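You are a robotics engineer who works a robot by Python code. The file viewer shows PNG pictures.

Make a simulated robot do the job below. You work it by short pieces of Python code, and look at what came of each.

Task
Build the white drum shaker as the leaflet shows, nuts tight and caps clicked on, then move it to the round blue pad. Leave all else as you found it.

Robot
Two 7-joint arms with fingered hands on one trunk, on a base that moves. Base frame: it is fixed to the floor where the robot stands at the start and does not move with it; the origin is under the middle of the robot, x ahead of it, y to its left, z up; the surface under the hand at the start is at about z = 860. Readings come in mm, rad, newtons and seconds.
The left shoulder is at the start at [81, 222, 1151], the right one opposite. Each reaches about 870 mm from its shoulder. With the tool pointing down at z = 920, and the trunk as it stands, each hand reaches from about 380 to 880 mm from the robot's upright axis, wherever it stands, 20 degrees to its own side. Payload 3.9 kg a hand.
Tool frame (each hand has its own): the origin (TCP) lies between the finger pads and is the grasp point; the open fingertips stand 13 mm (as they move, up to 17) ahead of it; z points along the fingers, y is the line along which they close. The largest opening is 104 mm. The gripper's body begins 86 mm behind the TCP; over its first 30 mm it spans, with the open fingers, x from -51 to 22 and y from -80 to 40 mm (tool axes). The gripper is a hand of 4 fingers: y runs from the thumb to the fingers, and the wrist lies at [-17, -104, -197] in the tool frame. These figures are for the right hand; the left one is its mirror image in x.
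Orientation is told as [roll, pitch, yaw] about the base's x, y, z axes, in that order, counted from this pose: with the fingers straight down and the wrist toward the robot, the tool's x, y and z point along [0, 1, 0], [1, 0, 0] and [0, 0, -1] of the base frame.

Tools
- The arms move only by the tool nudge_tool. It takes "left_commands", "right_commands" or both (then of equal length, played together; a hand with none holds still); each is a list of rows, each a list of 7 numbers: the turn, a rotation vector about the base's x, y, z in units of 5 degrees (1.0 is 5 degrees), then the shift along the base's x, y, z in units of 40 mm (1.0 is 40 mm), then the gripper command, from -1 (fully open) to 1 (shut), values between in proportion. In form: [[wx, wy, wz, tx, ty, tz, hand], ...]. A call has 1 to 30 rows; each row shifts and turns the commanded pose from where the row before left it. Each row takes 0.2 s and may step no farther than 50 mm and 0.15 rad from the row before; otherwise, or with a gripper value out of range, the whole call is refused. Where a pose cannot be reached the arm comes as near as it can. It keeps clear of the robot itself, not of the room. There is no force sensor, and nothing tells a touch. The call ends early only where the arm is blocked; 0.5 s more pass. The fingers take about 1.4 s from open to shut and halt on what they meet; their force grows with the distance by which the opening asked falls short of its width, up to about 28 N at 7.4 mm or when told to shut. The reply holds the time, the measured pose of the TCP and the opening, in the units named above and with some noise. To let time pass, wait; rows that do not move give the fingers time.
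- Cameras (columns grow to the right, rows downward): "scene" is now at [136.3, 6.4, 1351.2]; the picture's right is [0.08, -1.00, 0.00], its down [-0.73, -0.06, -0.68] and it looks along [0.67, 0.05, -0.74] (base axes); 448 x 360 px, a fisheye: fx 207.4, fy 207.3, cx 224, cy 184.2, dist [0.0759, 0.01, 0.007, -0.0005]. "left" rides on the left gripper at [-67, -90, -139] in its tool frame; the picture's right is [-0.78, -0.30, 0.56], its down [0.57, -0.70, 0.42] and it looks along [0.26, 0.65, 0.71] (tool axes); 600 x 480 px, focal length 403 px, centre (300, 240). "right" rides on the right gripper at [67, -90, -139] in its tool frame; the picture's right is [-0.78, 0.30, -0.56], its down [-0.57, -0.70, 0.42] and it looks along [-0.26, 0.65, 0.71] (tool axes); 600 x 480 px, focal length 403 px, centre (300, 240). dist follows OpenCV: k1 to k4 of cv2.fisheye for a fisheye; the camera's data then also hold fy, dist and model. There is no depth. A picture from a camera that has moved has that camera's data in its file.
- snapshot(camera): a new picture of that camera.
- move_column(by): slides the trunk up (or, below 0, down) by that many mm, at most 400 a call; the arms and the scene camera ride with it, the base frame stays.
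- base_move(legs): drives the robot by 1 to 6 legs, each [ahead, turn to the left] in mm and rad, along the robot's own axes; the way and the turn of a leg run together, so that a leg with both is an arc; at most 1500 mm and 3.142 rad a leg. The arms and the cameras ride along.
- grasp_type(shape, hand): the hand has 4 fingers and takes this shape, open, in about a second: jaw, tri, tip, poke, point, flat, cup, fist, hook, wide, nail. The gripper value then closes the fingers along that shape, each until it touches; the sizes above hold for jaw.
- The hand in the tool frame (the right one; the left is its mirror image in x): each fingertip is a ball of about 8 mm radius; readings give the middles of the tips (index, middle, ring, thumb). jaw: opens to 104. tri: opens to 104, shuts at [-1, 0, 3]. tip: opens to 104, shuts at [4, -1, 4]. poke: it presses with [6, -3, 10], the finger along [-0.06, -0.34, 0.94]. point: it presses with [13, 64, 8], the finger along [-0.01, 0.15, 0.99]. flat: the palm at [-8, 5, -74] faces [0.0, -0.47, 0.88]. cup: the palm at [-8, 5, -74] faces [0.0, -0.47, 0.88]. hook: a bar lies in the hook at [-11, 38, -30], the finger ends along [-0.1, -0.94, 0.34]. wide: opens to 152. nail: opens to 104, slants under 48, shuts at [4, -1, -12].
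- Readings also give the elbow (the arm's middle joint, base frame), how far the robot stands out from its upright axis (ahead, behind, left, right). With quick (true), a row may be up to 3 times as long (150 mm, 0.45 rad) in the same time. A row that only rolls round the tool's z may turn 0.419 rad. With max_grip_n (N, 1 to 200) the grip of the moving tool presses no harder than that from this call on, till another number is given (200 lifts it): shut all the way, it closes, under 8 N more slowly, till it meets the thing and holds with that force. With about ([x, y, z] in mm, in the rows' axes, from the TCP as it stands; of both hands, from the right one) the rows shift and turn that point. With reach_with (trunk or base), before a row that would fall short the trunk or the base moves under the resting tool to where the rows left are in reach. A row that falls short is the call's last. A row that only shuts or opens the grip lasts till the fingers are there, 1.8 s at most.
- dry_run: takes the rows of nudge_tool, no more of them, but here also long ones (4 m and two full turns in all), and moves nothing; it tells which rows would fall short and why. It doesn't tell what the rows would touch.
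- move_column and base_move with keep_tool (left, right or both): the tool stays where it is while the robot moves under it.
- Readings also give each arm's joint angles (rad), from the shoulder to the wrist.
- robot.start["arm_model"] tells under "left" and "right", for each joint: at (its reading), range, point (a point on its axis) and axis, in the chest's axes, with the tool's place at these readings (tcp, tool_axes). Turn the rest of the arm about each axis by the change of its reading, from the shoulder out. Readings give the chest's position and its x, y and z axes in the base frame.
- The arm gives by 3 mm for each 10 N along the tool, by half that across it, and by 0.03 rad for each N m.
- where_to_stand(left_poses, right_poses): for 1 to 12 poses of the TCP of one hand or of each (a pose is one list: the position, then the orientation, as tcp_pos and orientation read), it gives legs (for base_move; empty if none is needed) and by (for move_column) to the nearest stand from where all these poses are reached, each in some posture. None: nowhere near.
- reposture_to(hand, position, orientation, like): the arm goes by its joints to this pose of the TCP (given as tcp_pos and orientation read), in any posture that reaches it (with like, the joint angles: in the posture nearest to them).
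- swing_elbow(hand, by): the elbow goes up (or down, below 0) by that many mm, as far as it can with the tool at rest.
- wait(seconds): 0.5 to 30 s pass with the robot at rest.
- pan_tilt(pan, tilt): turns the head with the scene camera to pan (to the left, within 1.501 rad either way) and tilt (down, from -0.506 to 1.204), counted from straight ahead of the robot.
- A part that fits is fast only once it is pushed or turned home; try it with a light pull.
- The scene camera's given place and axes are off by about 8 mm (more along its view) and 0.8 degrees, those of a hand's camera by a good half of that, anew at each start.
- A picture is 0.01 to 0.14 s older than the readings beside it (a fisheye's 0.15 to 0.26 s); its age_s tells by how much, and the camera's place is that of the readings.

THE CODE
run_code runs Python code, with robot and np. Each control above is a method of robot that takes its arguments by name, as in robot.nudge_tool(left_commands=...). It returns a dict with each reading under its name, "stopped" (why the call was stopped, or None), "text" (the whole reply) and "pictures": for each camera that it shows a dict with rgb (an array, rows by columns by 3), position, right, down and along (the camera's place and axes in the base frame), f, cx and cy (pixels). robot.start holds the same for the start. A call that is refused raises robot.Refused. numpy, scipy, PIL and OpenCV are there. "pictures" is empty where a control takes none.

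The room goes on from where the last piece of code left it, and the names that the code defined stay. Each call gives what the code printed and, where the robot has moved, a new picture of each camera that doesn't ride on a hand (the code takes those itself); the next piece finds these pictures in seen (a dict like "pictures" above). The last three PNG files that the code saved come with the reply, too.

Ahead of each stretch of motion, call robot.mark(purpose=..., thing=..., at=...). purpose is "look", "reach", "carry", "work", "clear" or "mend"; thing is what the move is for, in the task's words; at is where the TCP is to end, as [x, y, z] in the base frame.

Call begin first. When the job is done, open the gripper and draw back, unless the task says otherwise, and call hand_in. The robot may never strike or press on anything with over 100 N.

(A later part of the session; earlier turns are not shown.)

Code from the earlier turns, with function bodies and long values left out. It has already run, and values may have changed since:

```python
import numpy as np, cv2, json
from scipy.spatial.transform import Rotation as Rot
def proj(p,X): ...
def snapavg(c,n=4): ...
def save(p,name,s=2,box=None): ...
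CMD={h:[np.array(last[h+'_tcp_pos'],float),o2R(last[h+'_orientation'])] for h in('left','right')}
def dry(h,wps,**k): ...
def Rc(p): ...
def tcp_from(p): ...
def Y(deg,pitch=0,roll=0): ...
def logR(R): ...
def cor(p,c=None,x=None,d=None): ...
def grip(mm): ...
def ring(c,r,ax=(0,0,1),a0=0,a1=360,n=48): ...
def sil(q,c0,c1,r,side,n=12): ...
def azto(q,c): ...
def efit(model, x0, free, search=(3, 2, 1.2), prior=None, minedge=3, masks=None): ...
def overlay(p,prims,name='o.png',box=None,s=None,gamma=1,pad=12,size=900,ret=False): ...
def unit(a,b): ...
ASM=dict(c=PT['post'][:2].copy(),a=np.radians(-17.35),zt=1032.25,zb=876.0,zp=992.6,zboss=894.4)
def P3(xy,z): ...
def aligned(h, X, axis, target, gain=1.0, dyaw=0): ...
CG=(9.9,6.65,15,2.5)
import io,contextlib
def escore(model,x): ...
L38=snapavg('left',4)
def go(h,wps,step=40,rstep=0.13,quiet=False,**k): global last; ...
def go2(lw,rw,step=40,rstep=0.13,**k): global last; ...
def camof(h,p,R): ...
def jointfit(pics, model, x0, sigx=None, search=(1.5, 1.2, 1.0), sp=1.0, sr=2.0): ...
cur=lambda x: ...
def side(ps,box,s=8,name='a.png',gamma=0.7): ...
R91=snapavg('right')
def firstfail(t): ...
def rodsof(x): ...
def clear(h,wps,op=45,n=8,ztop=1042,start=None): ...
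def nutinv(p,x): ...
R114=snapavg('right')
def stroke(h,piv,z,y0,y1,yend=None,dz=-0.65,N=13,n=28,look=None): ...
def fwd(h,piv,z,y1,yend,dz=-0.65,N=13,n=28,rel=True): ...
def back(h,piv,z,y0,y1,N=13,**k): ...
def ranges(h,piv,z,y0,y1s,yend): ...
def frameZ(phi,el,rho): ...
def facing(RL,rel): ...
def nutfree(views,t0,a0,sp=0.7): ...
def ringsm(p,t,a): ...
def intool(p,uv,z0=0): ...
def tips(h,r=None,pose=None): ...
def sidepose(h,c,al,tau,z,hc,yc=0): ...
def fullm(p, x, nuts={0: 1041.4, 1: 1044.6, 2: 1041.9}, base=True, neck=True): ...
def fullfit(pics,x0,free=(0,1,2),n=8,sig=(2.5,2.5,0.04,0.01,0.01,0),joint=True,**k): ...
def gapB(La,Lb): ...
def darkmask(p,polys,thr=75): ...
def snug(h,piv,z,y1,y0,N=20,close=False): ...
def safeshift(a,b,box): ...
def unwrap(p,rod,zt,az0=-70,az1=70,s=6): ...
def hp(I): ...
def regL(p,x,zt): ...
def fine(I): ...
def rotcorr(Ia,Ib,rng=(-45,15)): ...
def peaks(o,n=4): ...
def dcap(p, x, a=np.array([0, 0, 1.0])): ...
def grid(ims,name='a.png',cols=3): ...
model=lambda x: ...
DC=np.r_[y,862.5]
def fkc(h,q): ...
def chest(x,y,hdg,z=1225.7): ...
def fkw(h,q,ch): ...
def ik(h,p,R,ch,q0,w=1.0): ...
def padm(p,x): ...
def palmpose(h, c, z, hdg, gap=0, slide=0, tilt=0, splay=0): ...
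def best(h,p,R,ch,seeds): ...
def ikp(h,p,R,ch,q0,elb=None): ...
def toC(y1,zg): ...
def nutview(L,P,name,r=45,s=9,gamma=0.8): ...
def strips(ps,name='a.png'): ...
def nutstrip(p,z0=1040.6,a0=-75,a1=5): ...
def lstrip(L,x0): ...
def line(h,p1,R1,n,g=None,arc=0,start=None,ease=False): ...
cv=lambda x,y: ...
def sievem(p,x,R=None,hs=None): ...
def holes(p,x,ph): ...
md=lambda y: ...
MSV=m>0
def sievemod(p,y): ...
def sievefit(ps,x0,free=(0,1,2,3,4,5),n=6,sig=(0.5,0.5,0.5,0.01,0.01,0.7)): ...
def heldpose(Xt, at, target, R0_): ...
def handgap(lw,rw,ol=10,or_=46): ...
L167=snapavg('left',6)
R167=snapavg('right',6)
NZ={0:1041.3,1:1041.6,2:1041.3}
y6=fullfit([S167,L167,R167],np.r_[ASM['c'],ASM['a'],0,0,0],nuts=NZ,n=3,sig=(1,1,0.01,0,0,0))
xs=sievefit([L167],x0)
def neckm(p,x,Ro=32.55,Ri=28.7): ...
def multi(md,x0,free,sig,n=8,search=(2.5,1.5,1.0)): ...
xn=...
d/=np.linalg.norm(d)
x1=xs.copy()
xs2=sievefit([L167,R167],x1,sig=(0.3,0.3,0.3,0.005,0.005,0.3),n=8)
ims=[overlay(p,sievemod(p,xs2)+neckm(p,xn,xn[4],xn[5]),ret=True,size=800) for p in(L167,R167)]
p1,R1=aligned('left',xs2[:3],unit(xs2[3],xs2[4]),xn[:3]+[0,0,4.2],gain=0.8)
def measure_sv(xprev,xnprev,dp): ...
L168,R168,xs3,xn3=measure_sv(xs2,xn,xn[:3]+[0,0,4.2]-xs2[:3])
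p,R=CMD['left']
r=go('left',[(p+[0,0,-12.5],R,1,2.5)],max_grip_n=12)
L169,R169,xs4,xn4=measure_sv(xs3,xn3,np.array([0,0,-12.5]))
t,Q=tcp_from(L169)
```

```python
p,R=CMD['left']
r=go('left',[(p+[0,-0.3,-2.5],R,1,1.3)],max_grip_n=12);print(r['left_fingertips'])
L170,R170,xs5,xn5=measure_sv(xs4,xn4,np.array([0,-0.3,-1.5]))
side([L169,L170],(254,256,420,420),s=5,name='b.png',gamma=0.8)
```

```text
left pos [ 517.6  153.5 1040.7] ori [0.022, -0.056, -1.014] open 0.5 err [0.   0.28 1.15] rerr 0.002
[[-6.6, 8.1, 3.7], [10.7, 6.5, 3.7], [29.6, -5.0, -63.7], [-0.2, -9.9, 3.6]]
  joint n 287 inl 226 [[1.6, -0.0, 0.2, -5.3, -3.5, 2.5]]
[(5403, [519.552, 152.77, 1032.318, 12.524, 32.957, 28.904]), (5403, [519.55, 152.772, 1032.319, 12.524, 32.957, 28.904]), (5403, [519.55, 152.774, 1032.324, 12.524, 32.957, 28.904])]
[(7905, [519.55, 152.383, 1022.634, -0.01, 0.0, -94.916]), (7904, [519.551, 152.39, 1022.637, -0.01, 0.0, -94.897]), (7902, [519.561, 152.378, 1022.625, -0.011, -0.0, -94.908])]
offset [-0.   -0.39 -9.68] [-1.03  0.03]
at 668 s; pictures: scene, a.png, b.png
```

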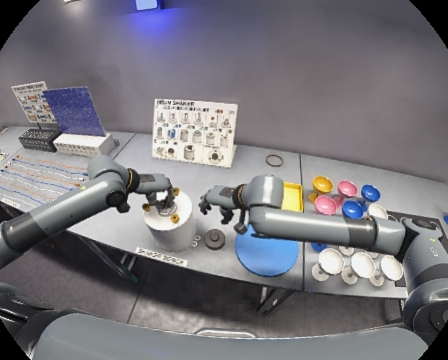

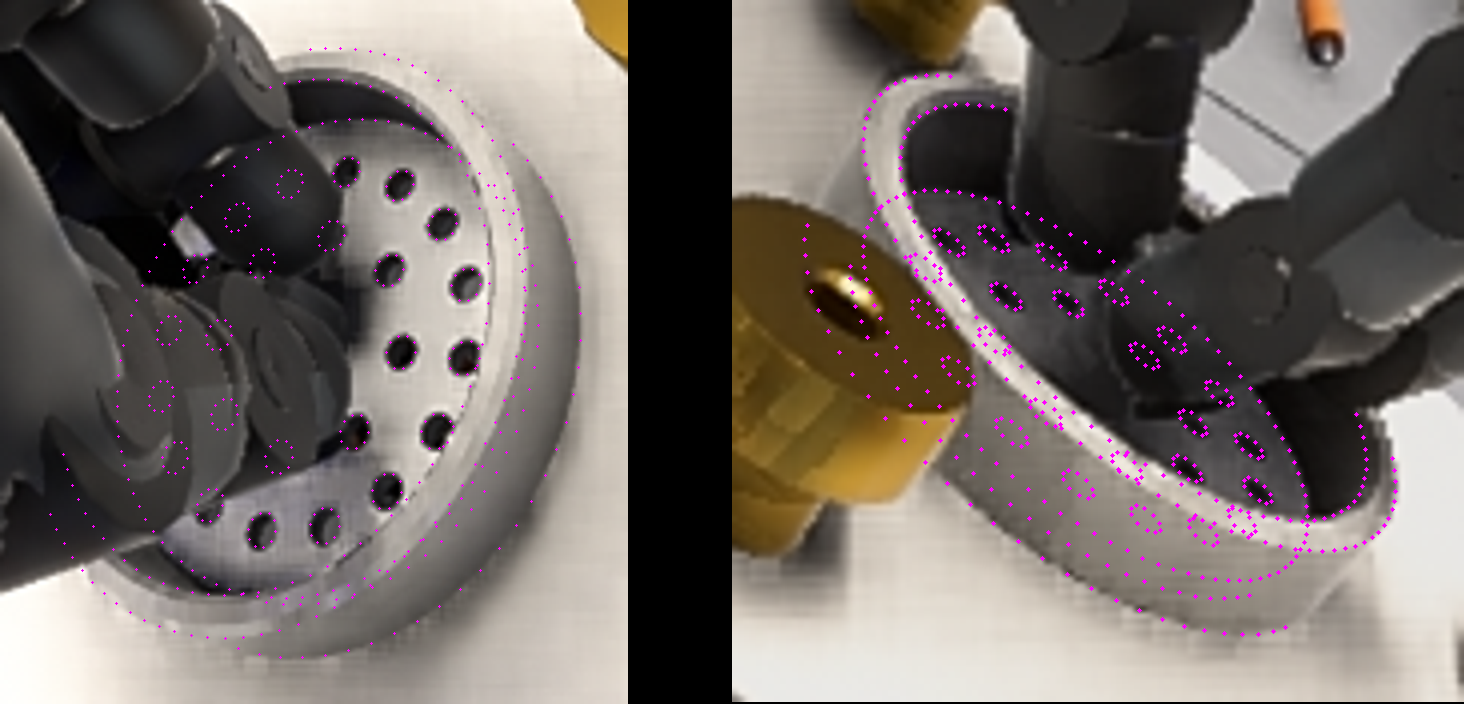

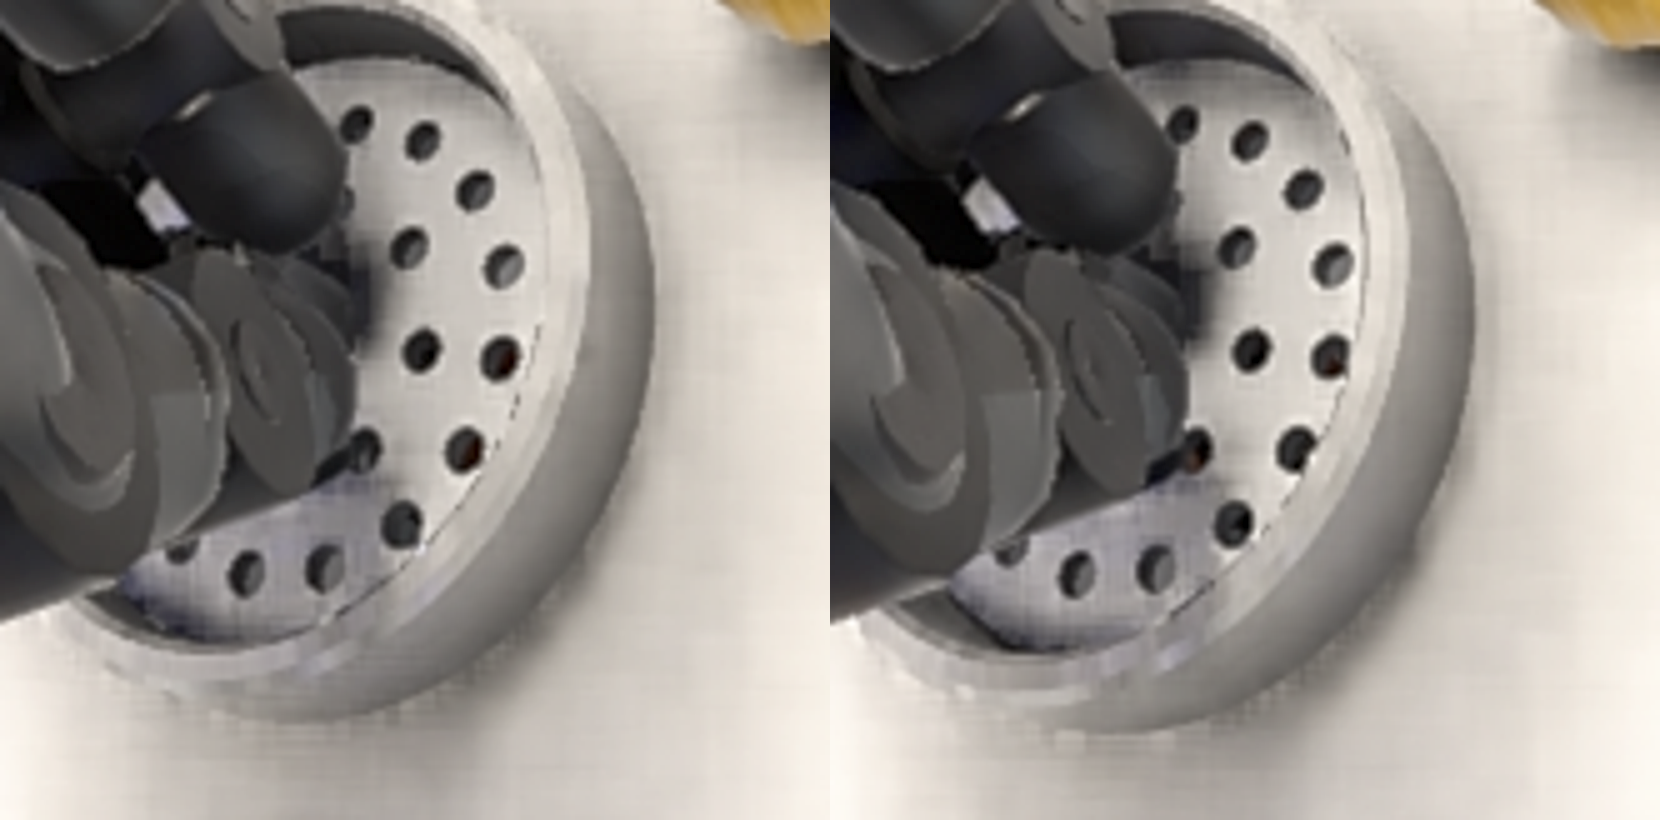

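```python
ASM['c']=y6[:2].copy();ASM['a']=y6[2];A_,B_,C_=rodsof(y6);NK=xn5[:3].copy()
for hdg,z,gap,sl,tl in((-15,1000,70,-20,15),(-25,1000,70,-20,15),(-30,990,70,0,12),(-35,990,80,-30,12),(-20,1010,80,-50,10)):
    p,R=palmpose('left',ASM['c'],z,hdg,gap=gap,slide=sl,tilt=tl);cm=camof('left',p,R);d=cm['position']-NK
    print(hdg,z,gap,sl,p.round(),proj(cm,np.array([NK,NK+[0,0,35]])).round().tolist(),round(np.linalg.norm(d)),'az',round(np.degrees(np.arctan2(d[1],d[0]))),'el',round(np.degrees(np.arcsin(d[2]/np.linalg.norm(d)))),clear('left',[(p,R)],op=104,n=1,start=(p,R)))
save(L170,'a.png',s=1)
```

```text
-15 1000 70 -20 [ 553.  230. 1005.] [[456.0, 433.0], [541.0, 414.0]] 204 az 109 el 20 [-25]
-25 1000 70 -20 [ 565.  223. 1005.] [[456.0, 433.0], [540.0, 414.0]] 204 az 99 el 20 [-25]
-30 990 70 0 [588. 209. 992.] [[499.0, 467.0], [599.0, 444.0]] 191 az 91 el 15 [-34]
-35 990 80 -30 [574. 228. 998.] [[479.0, 417.0], [559.0, 393.0]] 216 az 91 el 15 [-10]
-20 1010 80 -50 [ 534.  246. 1021.] [[427.0, 395.0], [491.0, 371.0]] 236 az 111 el 19 [4]
at 668 s; pictures: a.png
```

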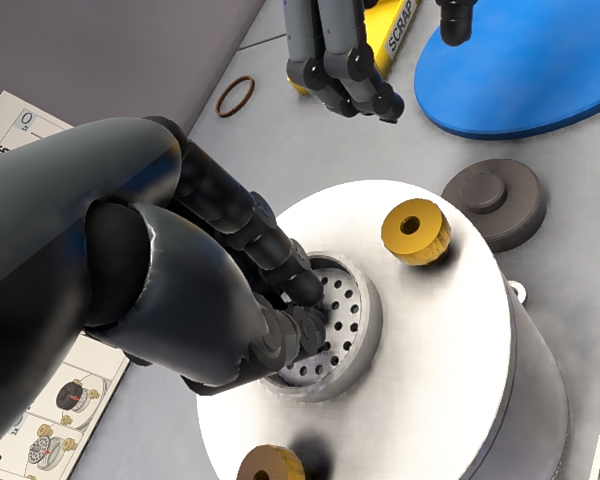

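```python
pW,RW=palmpose('left',ASM['c'],1008,-22,gap=100,slide=-50,tilt=10);cm=camof('left',pW,RW);d=cm['position']-NK
print(pW,proj(cm,np.array([NK,NK+[0,0,35]])).round().tolist(),round(np.linalg.norm(d)),'az',round(np.degrees(np.arctan2(d[1],d[0]))),'el',round(np.degrees(np.arcsin(d[2]/np.linalg.norm(d)))))
p,R=CMD['left'];lw=[(p+[0,0,0.7],R,grip(14)),(p+[0,0,0.7],R,grip(14)),(p+[0,0,14],R,grip(14)),(p+[0,0,32],R,grip(14))]
n=13;rv=logR(RW@R.T);print(np.degrees(np.linalg.norm(rv)));p0=p+[0,0,32]
for i in range(1,n+1):
    s=i/n;sx=np.sin(s*np.pi/2);q_=p0+(pW-p0)*[sx,sx,s**3]+np.array([8,22,6])*np.sin(np.pi*s);lw.append((q_,Rot.from_rotvec(rv*s).as_matrix()@R,grip(14)))
print(clear('left',lw,op=14,n=2));print(dry('left',lw,rstep=0.149,step=45))
```

```text
[ 545.18  264.22 1019.29] [[449.0, 416.0], [514.0, 394.0]] 250 az 106 el 17
107.09884383271658
[-14, -14, -7, 9, 18, 19, 19, 19, 19, 21, 26, 29, 31, 30, 28, 24, 18]
every row is in reach
left fingertips at the last pose, as now bent (base frame): [[554.0, 261.0, 1025.0], [549.0, 262.0, 1008.0], [529.0, 329.0, 996.0], [535.0, 260.0, 1021.0]]
at 668 s; pictures: scene
```

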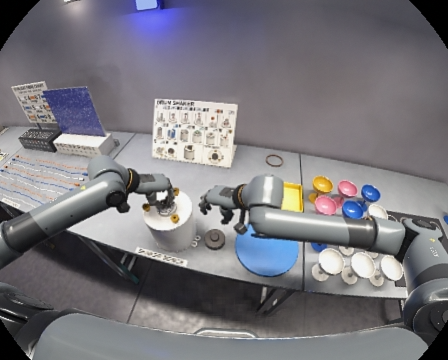

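```python
robot.mark(purpose='clear',thing='sieve',at=pW.tolist())
r=go('left',lw[:4],max_grip_n=12);print(r['left_fingertips'])
L171,R171,xs6,xn6=measure_sv(xs5,xn5,np.zeros(3)) if False else (snapavg('left',6),snapavg('right',6),None,None)
for k in('position','right','down','along'):R171[k]=R167[k]
R171['dp']=R167['dp'].copy()
xs6=sievefit([R171],xs5,free=(2,3,4,5),sig=(0.3,0.3,0.3,0.005,0.005,0.3))
grid([overlay(L171,sievem(L171,xs5),ret=True,size=700,pad=25),overlay(R171,sievem(R171,xs6),ret=True,size=700,pad=25)],cols=2)
xc=multi(lambda x:dcap(R171,x)+dcap(L167,x),DC,[0,1],[1,1,0,0,0,0,0],n=5,search=(3,2,1.2));overlay(R171,dcap(R171,xc),'b.png')
t,Q=tcp_from(R171);print(t,Rc(R171)@R171['dp'][:3],CMD['right'][0])
```

```text
left pos [ 518.2  153.  1072. ] ori [0.02, -0.057, -1.012] open 13.9 err [ 0.6  -0.22  0.45] rerr 0.004
[[-8.1, 14.5, 3.6], [10.2, 14.8, 3.9], [30.4, -6.2, -54.0], [0.1, -16.6, 3.2]]
[(3679, [519.55, 152.383, 1022.705, 0.016, -0.005, -96.242]), (3640, [519.55, 152.383, 1022.83, 0.018, -0.001, -95.42]), (3384, [519.55, 152.383, 1022.674, 0.011, -0.002, -93.15])]
[(3742, [478.216, 7.835, 37.726, 885.297, 15.314, 895.588, 862.5]), (3742, [478.219, 7.835, 37.726, 885.297, 15.314, 895.588, 862.5]), (3741, [478.223, 7.845, 37.726, 885.297, 15.314, 895.588, 862.5])]
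b.png (78, 329, 231, 485) 5
[ 481.13    0.62 1021.86] [ 0.02  0.58 -2.22] [ 480.8     2.38 1022.  ]
at 670 s; pictures: scene, a.png, b.png
```

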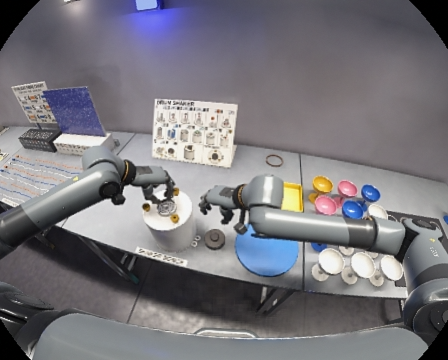

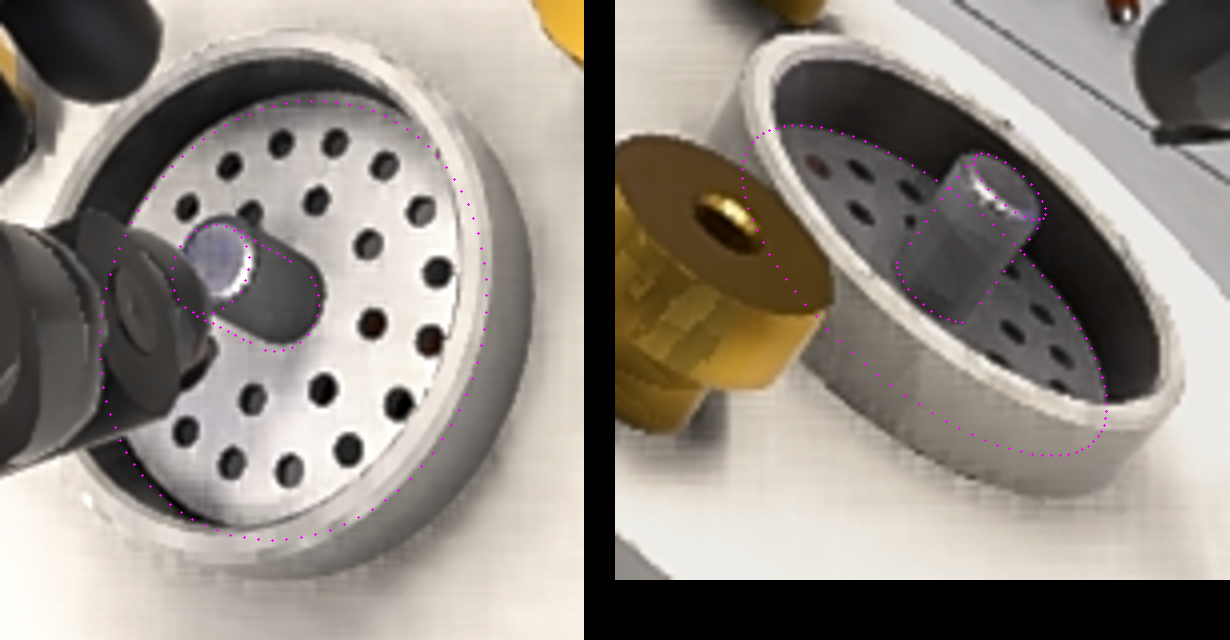

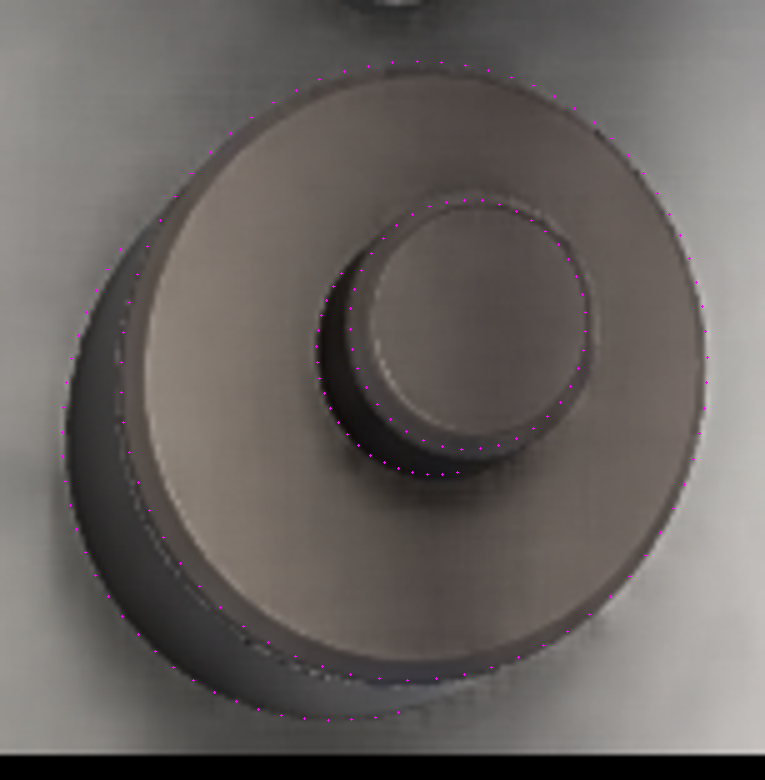

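```python
KT=np.array([-1.3,0.8,0]);RK=Y(50);offR=np.array([0.3,-1.0,-2.0])
pK=P3(xc[:2],896.6)-RK@KT-offR
rw=line('right',pK+[0,0,16],RK,6,grip(46))
lw2=lw[4:]
print(handgap(lw2,rw,14,46),clear('right',rw+[(pK,RK)],op=46,n=1))
assert firstfail(go2(lw2,rw+[(pK,RK,grip(44))],dry=True,rstep=0.149,step=45)) is None
robot.mark(purpose='reach',thing='dark cap',at=(pK+offR).tolist())
r=go2(lw2,rw,rstep=0.149,step=45,max_grip_n=20);print(r['right_fingertips'],r['left_joint angles'],r['right_joint angles'])
L172=snapavg('left',6);R172=snapavg('right',6)
x=multi(lambda x:dcap(R172,x),xc,[0,1],[1,1,0,0,0,0,0],n=5,search=(3,2,1.2));t,Q=tcp_from(R172);print(t,Q.T@(P3(x[:2],x[3])-t))
overlay(R172,dcap(R172,x),'a.png');save(L172,'b.png',s=2)
```

```text
[97, 117, 139, 160, 173, 185, 196, 205, 211, 212, 211, 207, 198] [27, 23, 21, 19, 16, 14, 14]
left pos [ 546.1  264.5 1019.8] ori [-1.493, 0.147, 0.116] open 13.8 err [0.92 0.28 0.51] rerr 0.010
right pos [475.3   8.5 912.1] ori [-0.001, -0.002, 0.874] open 46.1 err [-1.11 -0.56 -2.5 ] rerr 0.003
[[9.7, 31.1, 2.5], [-11.7, 30.5, 3.7], [-30.2, -6.4, -54.3], [0.2, -30.2, 1.9]] [-0.3, 0.934, 0.079, 1.716, 2.438, -0.682, 0.04] [0.808, 0.665, -1.372, 1.874, 0.599, -0.785, 0.531]
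[(942, [478.825, 7.258, 37.726, 885.297, 15.314, 895.588, 862.5]), (942, [478.819, 7.222, 37.726, 885.297, 15.314, 895.588, 862.5]), (940, [478.805, 7.217, 37.726, 885.297, 15.314, 895.588, 862.5])]
[474.59   8.31 912.65] [-3.92  1.87 27.36]
a.png (170, 251, 349, 438) 4
at 673 s; pictures: scene, a.png, b.png
```

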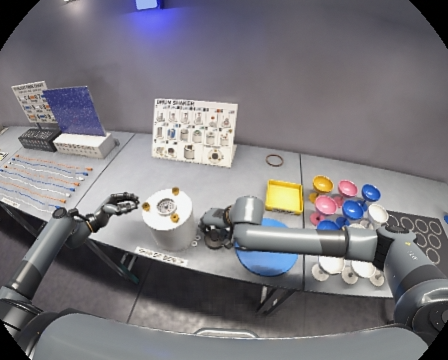

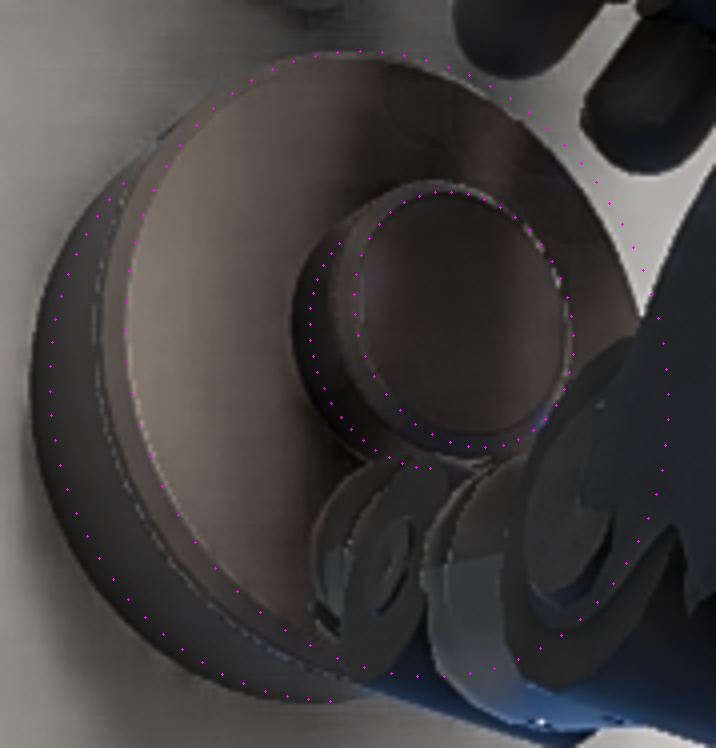

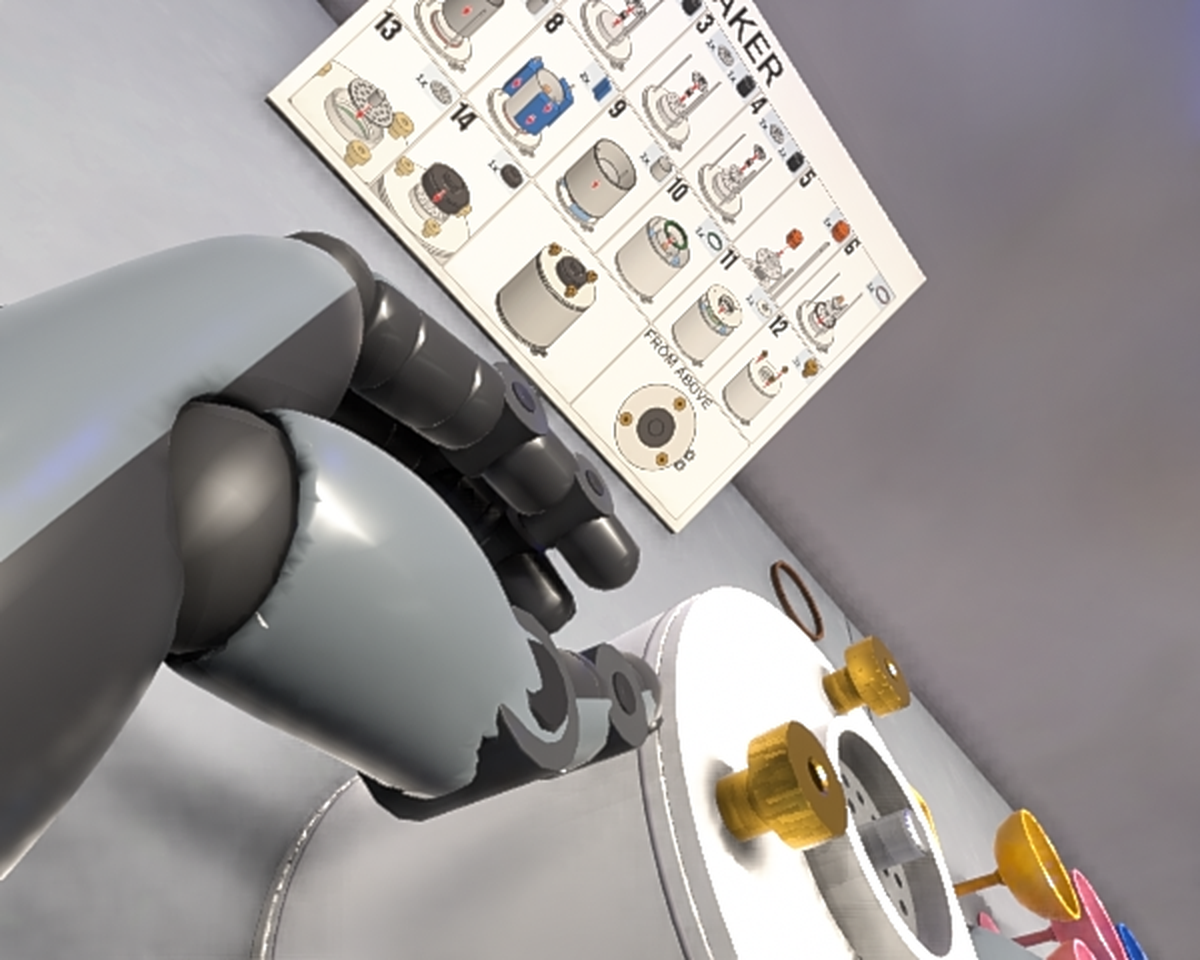

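```python
def dcap2(p,x,G=None):
    # x: centre of the cap's bottom, tilt
    G=G if G is not None else CG
    R,H,ch,Rk,Hk,ck=G
    q=cor(p);a=unit(x[3],x[4]);o=np.array(x[:3]);az=azto(q,o+15*a);at=lambda z:o+a*z
    E=[ring(at(0),R,a,az-70,az+70,34),ring(at(H),R-ch,a,az-80,az+80,30),ring(at(H-ch),R,a,az-80,az+80,30),ring(at(H-ch*.6),R-ch*.4,a,az+100,az+260,30),
       ring(at(H),Rk,a,az-75,az+75,20),ring(at(H+Hk),Rk-ck,a,n=36),ring(at(H+Hk-ck),Rk,a,az-80,az+80,20)]+[sil(q,at(1),at(H-ch-1),R,s,8) for s in(1,-1)]
    return [(p,np.vstack([e[0] for e in E]),np.vstack([e[1] for e in E]))]
CG=np.array([37.8,23.3,1.8,15.9,10.4,1.8])
x=multi(lambda x:dcap2(R172,x),[477,8.5,862.5,0,0],[0,1],[1,1,0,0,0],n=8,search=(3,2,1.2))
y=jointfit([R172,R171,R114,R91,L38],lambda p,y:dcap2(p,np.r_[y[:2],862.5,0,0],y[2:]),np.r_[x[:2],CG],search=(2,1.5,1.0));print(y)
CG=y[2:].copy();xcap=np.r_[y[:2],862.5,0,0]
grid([overlay(p,dcap2(p,xcap),ret=True,size=750) for p in(R172,R171)],cols=2)
t,Q=tcp_from(R172);t=t+Rc(R172)@R172['dp'][:3];print(t,Q.T@(xcap[:3]+[0,0,CG[1]]-t))
R171['dp']=R167['dp'].copy()
```

```text
[(2087, [476.991, 7.578, 862.5, 0.0, 0.0]), (2083, [477.008, 7.558, 862.5, 0.0, 0.0]), (2082, [477.011, 7.555, 862.5, 0.0, 0.0])]
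  joint n 688 inl 574 [[1.6, 0.2, 0.0, 0.0, 2.2, -0.8], [0.2, 0.6, 0.3, -0.7, 0.1, -0.3], [0.2, -0.2, 0.1, 0.4, 0.1, 0.4], [1.6, -0.0, 0.5, -0.3, 2.5, 0.5], [0.1, -0.0, -0.2, -0.3, 0.4, 0.2]]
[478.24   6.66  37.55  24.54   1.86  15.92  11.61   1.8 ]
[475.82   7.69 913.41] [-2.51  0.73 26.38]
at 673 s; pictures: a.png
```

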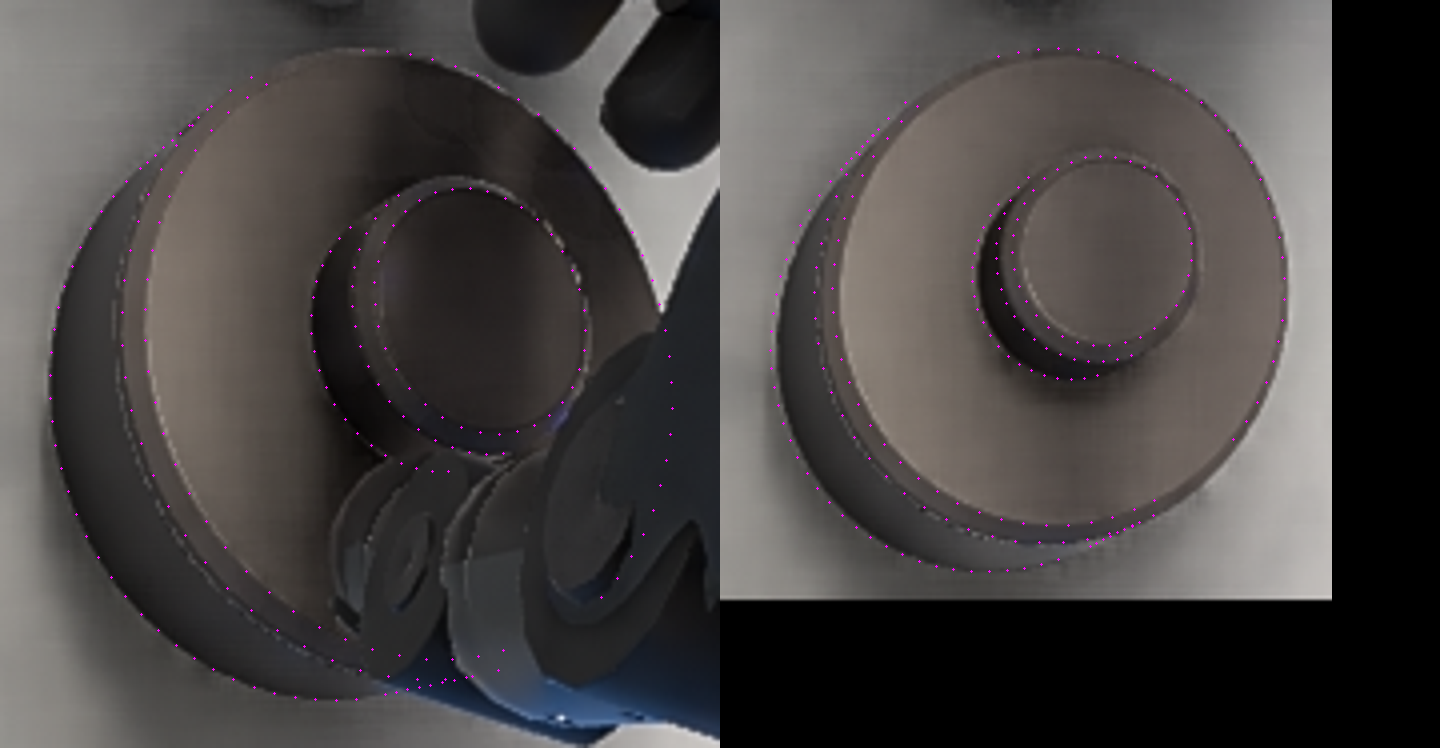

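```python
p,R=CMD['right'];d=R@np.array([-1.1,0,13.8])
r=go('right',[(p+d*[1,1,0.6],R,grip(44)),(p+d,R,grip(42))],max_grip_n=22);print(r['right_fingertips'])
R173=snapavg('right',4)
r=go('right',[(p+d,R,1)]*3,max_grip_n=22);print(r['right_fingertips'])
R174=snapavg('right',6)
def captool(p,x0t,free=(0,1,2,3,4),n=6):
    t,Q=tcp_from(p);t=t+Rc(p)@p.get('dp',np.zeros(6))[:3];a=Q@np.array([x0t[3],x0t[4],-1.])
    x=multi(lambda x:dcap2(p,x),np.r_[t+Q@np.array(x0t[:3]),a[:2]],free,[0.6,0.6,0.6,0.01,0.01],n=n,search=(2.5,1.5,1.0))
    o=np.r_[Q.T@(x[:3]-t),(Q.T@unit(x[3],x[4]))[:2]];print('tool',o[:3],o[3:]*100);return x,o
x3,o3=captool(R173,[-1.3,0.8,36.7,0,0]);x4,o4=captool(R174,[-1.3,0.8,36.7,0,0])
grid([overlay(R173,dcap2(R173,x3),ret=True,size=750),overlay(R174,dcap2(R174,x4),ret=True,size=750)],cols=2)
```

```text
right pos [476.8   7.6 899.8] ori [-0.001, -0.002, 0.874] open 40.6 err [-0.45 -0.75 -1.  ] rerr 0.003
[[9.1, 29.2, 4.0], [-10.9, 27.9, 4.4], [-30.2, -6.4, -54.3], [0.8, -27.4, 1.6]]
right pos [476.8   7.3 899.8] ori [-0.001, -0.002, 0.874] open 22.6 err [-0.45 -1.05 -1.  ] rerr 0.003
[[7.6, 18.5, 3.7], [-11.2, 20.5, 3.6], [-30.3, -7.1, -61.2], [-0.2, -20.0, 1.7]]
[(2424, [477.598, 7.708, 862.946, 0.006, -0.003]), (2420, [477.336, 7.643, 864.002, -0.001, -0.004]), (2418, [477.329, 7.641, 864.039, -0.001, -0.004])]
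tool [-0.34  0.31 37.56] [-0.84  0.24]
[(2339, [478.048, 7.206, 863.134, 0.002, -0.004]), (2339, [478.037, 7.207, 863.13, 0.003, -0.003]), (2339, [478.041, 7.202, 863.155, 0.002, -0.004])]
tool [-0.73  0.45 37.44] [-0.56 -0.03]
at 676 s; pictures: scene, a.png
```

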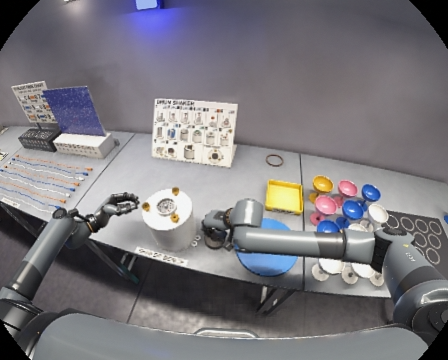

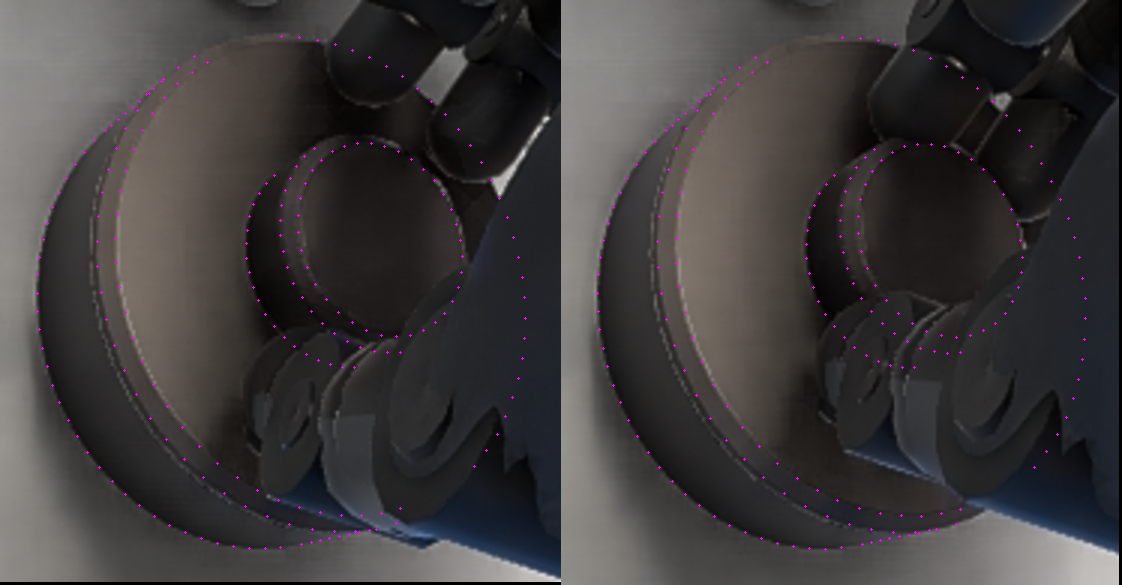

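```python
robot.mark(purpose='carry',thing='dark cap',at=(NK+[0,0,25]).tolist())
p,R=CMD['right']
r=go('right',[(p+[0,0,20],R,1,8)],max_grip_n=22);print(r['right_fingertips'])
R175=snapavg('right',6);x5,o5=captool(R175,o4);overlay(R175,dcap2(R175,x5),'a.png',size=750)
```

```text
right pos [476.8   5.3 919.1] ori [-0.001, -0.002, 0.874] open 22.2 err [-0.45 -3.05 -1.7 ] rerr 0.003
[[7.6, 18.5, 3.7], [-11.2, 20.5, 3.6], [-30.0, -4.9, -64.1], [-0.2, -20.0, 1.7]]
[(1996, [479.801, 7.346, 881.5, -0.013, -0.01]), (1995, [479.808, 7.349, 881.47, -0.012, -0.01]), (1995, [479.807, 7.333, 881.493, -0.013, -0.009])]
tool [-1.04  0.81 37.79] [ 0.15 -1.27]
a.png (173, 240, 360, 434) 3
at 677 s; pictures: scene, a.png
```

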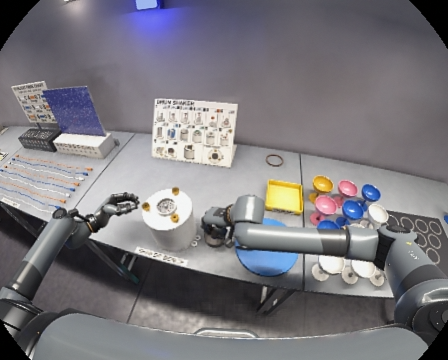

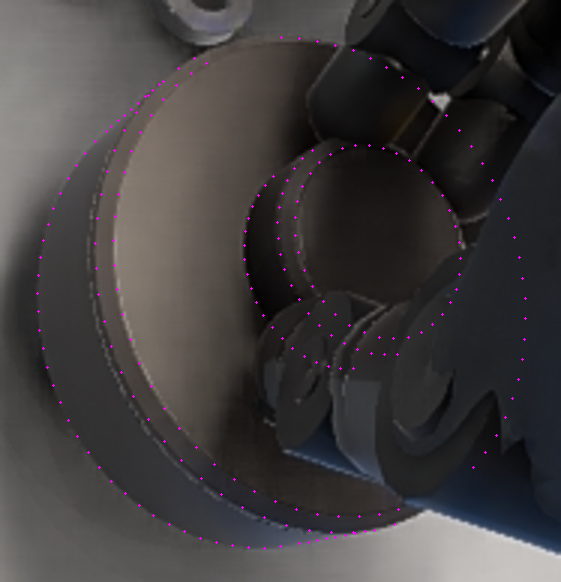

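```python
res=[]
for hdg in(-25,-18,-10):
  for sl in(-80,-110,-140):
    for gap in(40,60,80):
        p,R=palmpose('left',ASM['c'],1003,hdg,gap=gap,slide=sl,tilt=10);cm=camof('left',p,R);d=cm['position']-NK;cl=clear('left',[(p,R)],op=14,n=1,start=(p,R))[0]
        if cl>8:print(hdg,sl,gap,p.round(),proj(cm,np.array([NK,NK+[0,0,35]])).round().tolist(),round(np.linalg.norm(d)),'az',round(np.degrees(np.arctan2(d[1],d[0]))),'el',round(np.degrees(np.arcsin(d[2]/np.linalg.norm(d)))),cl)
```

```text
-25 -80 80 [ 516.  257. 1019.] [[422.0, 352.0], [479.0, 328.0]] 254 az 111 el 17 12
-25 -110 60 [ 480.  251. 1025.] [[392.0, 301.0], [443.0, 276.0]] 266 az 119 el 17 9
-25 -110 80 [ 489.  270. 1025.] [[409.0, 321.0], [459.0, 298.0]] 277 az 116 el 17 25
-25 -140 40 [ 445.  246. 1030.] [[367.0, 257.0], [412.0, 232.0]] 281 az 126 el 18 17
-25 -140 60 [ 454.  264. 1030.] [[383.0, 277.0], [428.0, 253.0]] 290 az 123 el 17 29
-25 -140 80 [ 462.  282. 1030.] [[399.0, 296.0], [443.0, 273.0]] 301 az 119 el 16 43
-18 -80 80 [ 503.  256. 1019.] [[422.0, 352.0], [479.0, 328.0]] 254 az 118 el 17 12
-18 -110 60 [ 469.  246. 1025.] [[392.0, 301.0], [443.0, 276.0]] 265 az 126 el 17 9
-18 -110 80 [ 475.  265. 1025.] [[409.0, 321.0], [459.0, 298.0]] 277 az 123 el 17 25
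-18 -140 40 [ 435.  236. 1030.] [[367.0, 257.0], [412.0, 232.0]] 281 az 133 el 18 17
-18 -140 60 [ 441.  255. 1030.] [[383.0, 277.0], [428.0, 253.0]] 290 az 130 el 17 29
-18 -140 80 [ 447.  274. 1030.] [[399.0, 296.0], [443.0, 274.0]] 301 az 126 el 16 43
-10 -80 80 [ 489.  252. 1019.] [[422.0, 352.0], [479.0, 328.0]] 254 az 126 el 17 12
-10 -110 60 [ 457.  238. 1025.] [[392.0, 301.0], [443.0, 276.0]] 265 az 134 el 18 9
-10 -110 80 [ 460.  258. 1025.] [[409.0, 321.0], [459.0, 298.0]] 277 az 131 el 17 25
-10 -140 40 [ 424.  223. 1030.] [[367.0, 258.0], [412.0, 232.0]] 281 az 141 el 18 17
-10 -140 60 [ 427.  243. 1030.] [[383.0, 277.0], [428.0, 253.0]] 290 az 138 el 17 29
-10 -140 80 [ 431.  263. 1030.] [[399.0, 296.0], [443.0, 274.0]] 301 az 134 el 16 43
at 677 s; pictures: none, as the robot has not moved
```

```python
pW,RW=palmpose('left',ASM['c'],1003,-10,gap=86,slide=-78,tilt=10)
lw=line('left',pW,RW,5,grip(14))
capt=np.array([-0.9,0.65,37.6]);capa=np.array([-0.002,-0.006,-1.]);capa/=np.linalg.norm(capa)
pC,RC=heldpose(capt,capa,NK+[0,0,5.0],Y(50));pC=pC-np.array([-0.4,-1.2,-1.5])
p,R=CMD['right'];top=1100
rw=[(p+[-1,-3,40],R,1),(p+[-2,-5,80],R,1),(p+[-2,-4,120],R,1),(np.r_[p[:2]+(pC-p)[:2]*0.05,1073],RC,1),(np.r_[p[:2]+(pC-p)[:2]*0.2,1096],RC,1),(np.r_[p[:2]+(pC-p)[:2]*0.45,1104],RC,1),(np.r_[p[:2]+(pC-p)[:2]*0.7,1104],RC,1),(np.r_[p[:2]+(pC-p)[:2]*0.92,1101],RC,1),(np.r_[pC[:2],1094],RC,1),(pC+[0,0,7],RC,1),(pC,RC,1)]
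print(pC,[(round(w[0][2]-1.5-37.6),round(np.linalg.norm(w[0][:2]-ASM['c'])-37.6)) for w in rw]);print(clear('left',lw,op=14,n=2),handgap(lw,rw,14,25))
assert firstfail(go2(lw,rw,dry=True,step=45)) is None
r=go2(lw,rw,step=45,max_grip_n=22);print(r['right_fingertips'])
L176=snapavg('left',6);R176=snapavg('right',6);S176=snapavg('scene',4)
save(L176,'a.png',s=2);save(R176,'b.png',s=2)
```

```text
[ 518.93  154.27 1076.42] [(922, 117), (962, 119), (1002, 118), (1034, 106), (1057, 84), (1065, 46), (1065, 8), (1062, -26), (1055, -36), (1044, -36), (1037, -36)]
[16, 15, 14, 15, 16] [202, 203, 206, 201, 187, 158, 129, 101, 88, 82, 79]
left pos [ 491.5  258.5 1019.3] ori [-1.489, 0.152, 0.322] open 13.8 err [-0.58  0.45  0.15] rerr 0.002
right pos [ 520.   152.9 1074.5] ori [0.001, 0.008, 0.873] open 22.1 err [ 1.07 -1.37 -1.92] rerr 0.004
[[7.6, 18.5, 3.7], [-10.3, 18.8, 3.3], [-30.0, -4.9, -64.1], [-0.2, -20.0, 1.7]]
at 680 s; pictures: scene, a.png, b.png
```

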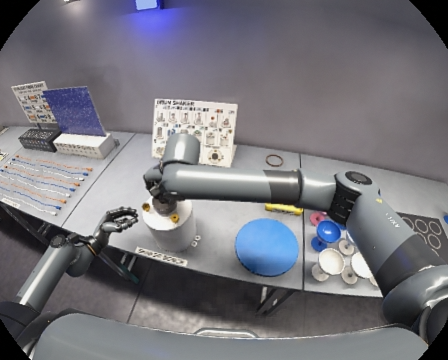

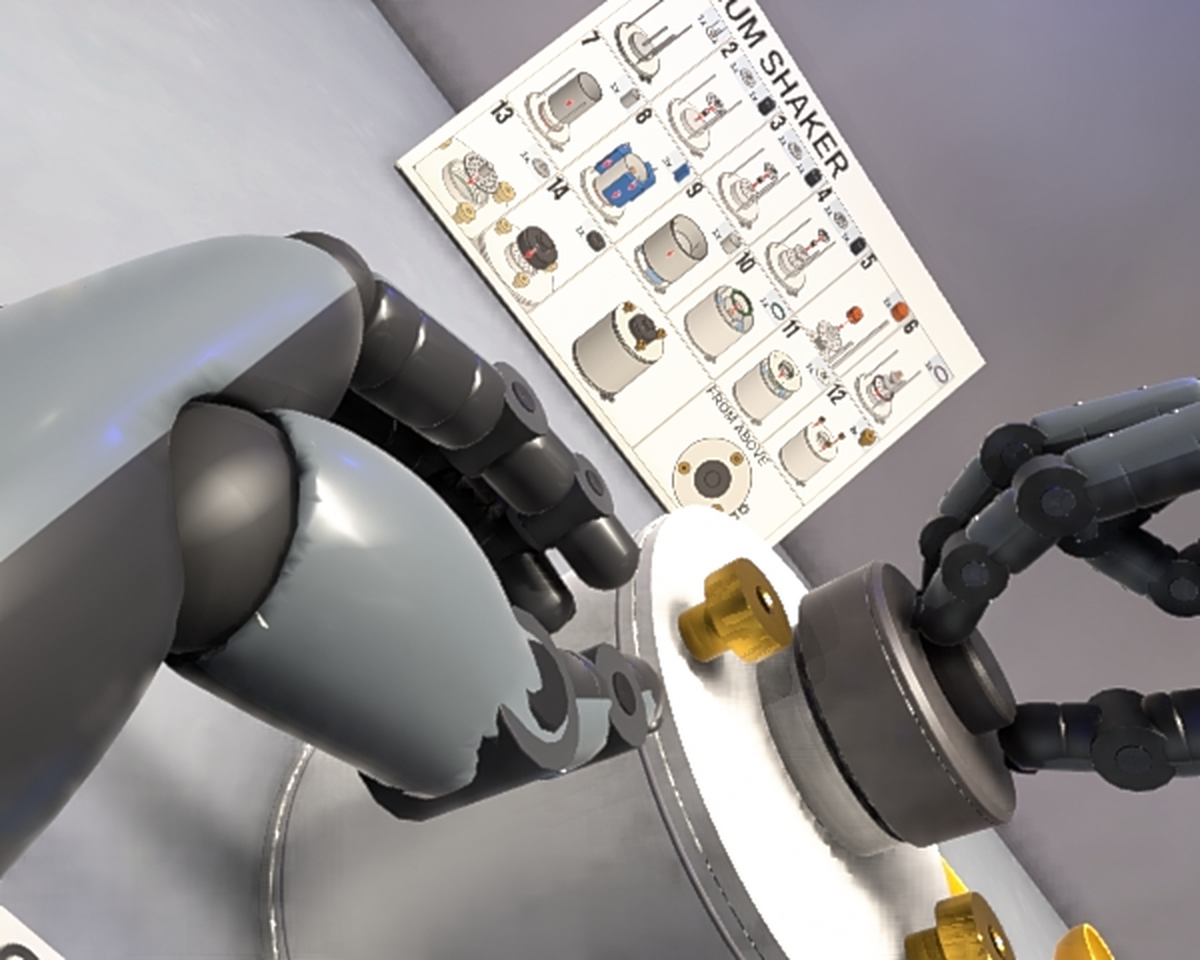

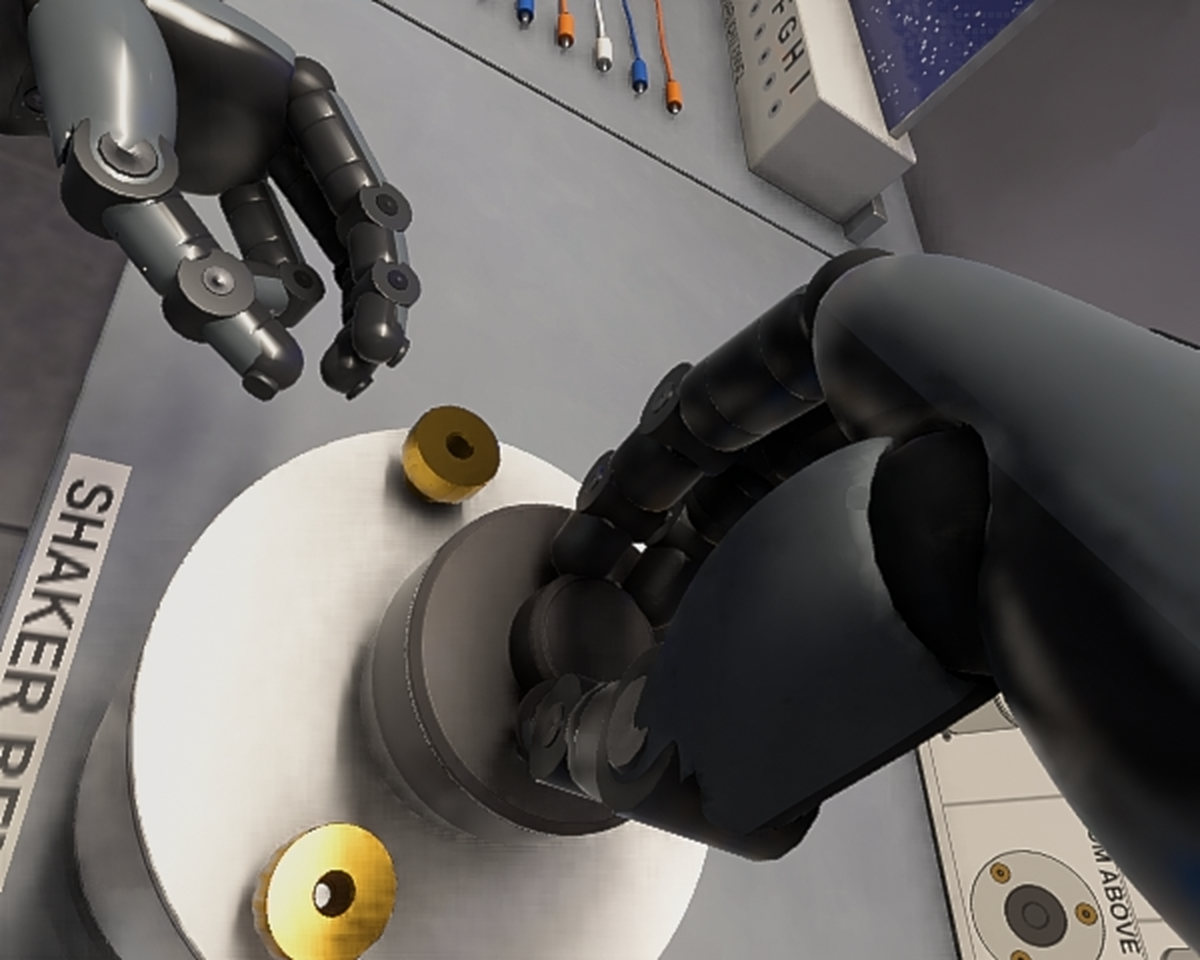

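```python
NZ2={0:1041.3,1:1041.5,2:1041.3}
def lidm(p,x,nk,top=True):
    q=cor(p);az=azto(q,NK);c=np.array(x[:2])+nk
    E=[ring(P3(c,1019.9),32.85,a0=az-78,a1=az+78,n=50)]
    if top and p['cam']=='left':E+=[ring(P3(c,1032.35),32.9,a0=az-70,a1=az+70,n=30)]+[sil(q,P3(c,1020.5),P3(c,1030),32.9,s,10) for s in(1,-1)]
    return fullm(p,np.r_[x[:3],0,0,0],nuts=NZ2,neck=False)+[(p,*e) for e in E]
y7=fullfit([S176,L176,R176],y6,nuts=NZ2,neck=False,n=3,sig=(1,1,0.01,0,0,0))
yy=jointfit([L176,R176],lambda p,y:lidm(p,y,y[3:5]),np.r_[y7[:3],0,0],search=(2,1.5,1.0),sigx=np.array([.5,.5,.01,1,1]));print(yy)
t,Q=tcp_from(R176);t=t+Rc(R176)@R176['dp'][:3]
x6=multi(lambda x:dcap2(R176,x)+dcap2(L176,x),np.r_[t+Q@capt,0,0],range(5),[0.7,0.7,0.7,0.01,0.01],n=10)
nk=yy[:2]+yy[3:5];print('offset',x6[:2]-nk,x6[2]-1032.35,x6[3:]*100,'tool',Q.T@(x6[:3]-t))
grid([overlay(L176,dcap2(L176,x6)+lidm(L176,yy,yy[3:5]),ret=True,box=(330,265,530,480),s=4,gamma=0.7),overlay(R176,dcap2(R176,x6)+lidm(R176,yy,yy[3:5]),ret=True,box=(120,195,360,480),s=3,gamma=0.7)],cols=2)
```

```text
[(18319, [520.205, 153.922, -0.478, 0.0, 0.0, 0.0]), (18318, [520.211, 153.912, -0.478, 0.0, 0.0, 0.0]), (18318, [520.208, 153.916, -0.478, 0.0, 0.0, 0.0])]
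  joint n 807 inl 581 [[-0.4, 0.1, 0.0, -0.6, -1.1, 0.6], [0.6, 0.1, 0.3, 0.9, 1.4, 1.4], [-0.7, 0.2, 0.6, 1.9, -1.5, 1.0]]
[519.49 154.36] [-27.2   0.    0. ] 0.0 [array([574.63, 126.01]), array([516.46, 216.28]), array([467.37, 120.77])]
  joint n 583 inl 410 [[0.6, 0.0, 0.4, 0.7, 1.4, 1.5], [-0.8, 0.1, 0.5, 1.7, -1.2, 0.9]]
[519.49 154.43  -0.47  -0.14  -1.59]
[(5937, [521.018, 154.128, 1037.429, -0.028, -0.01]), (5936, [521.02, 154.128, 1037.427, -0.028, -0.01]), (5936, [521.021, 154.134, 1037.426, -0.028, -0.01])]
offset [1.67 1.29] 5.079214710312044 [-2.8  -0.97] tool [-0.86  1.17 37.08]
at 680 s; pictures: a.png
```

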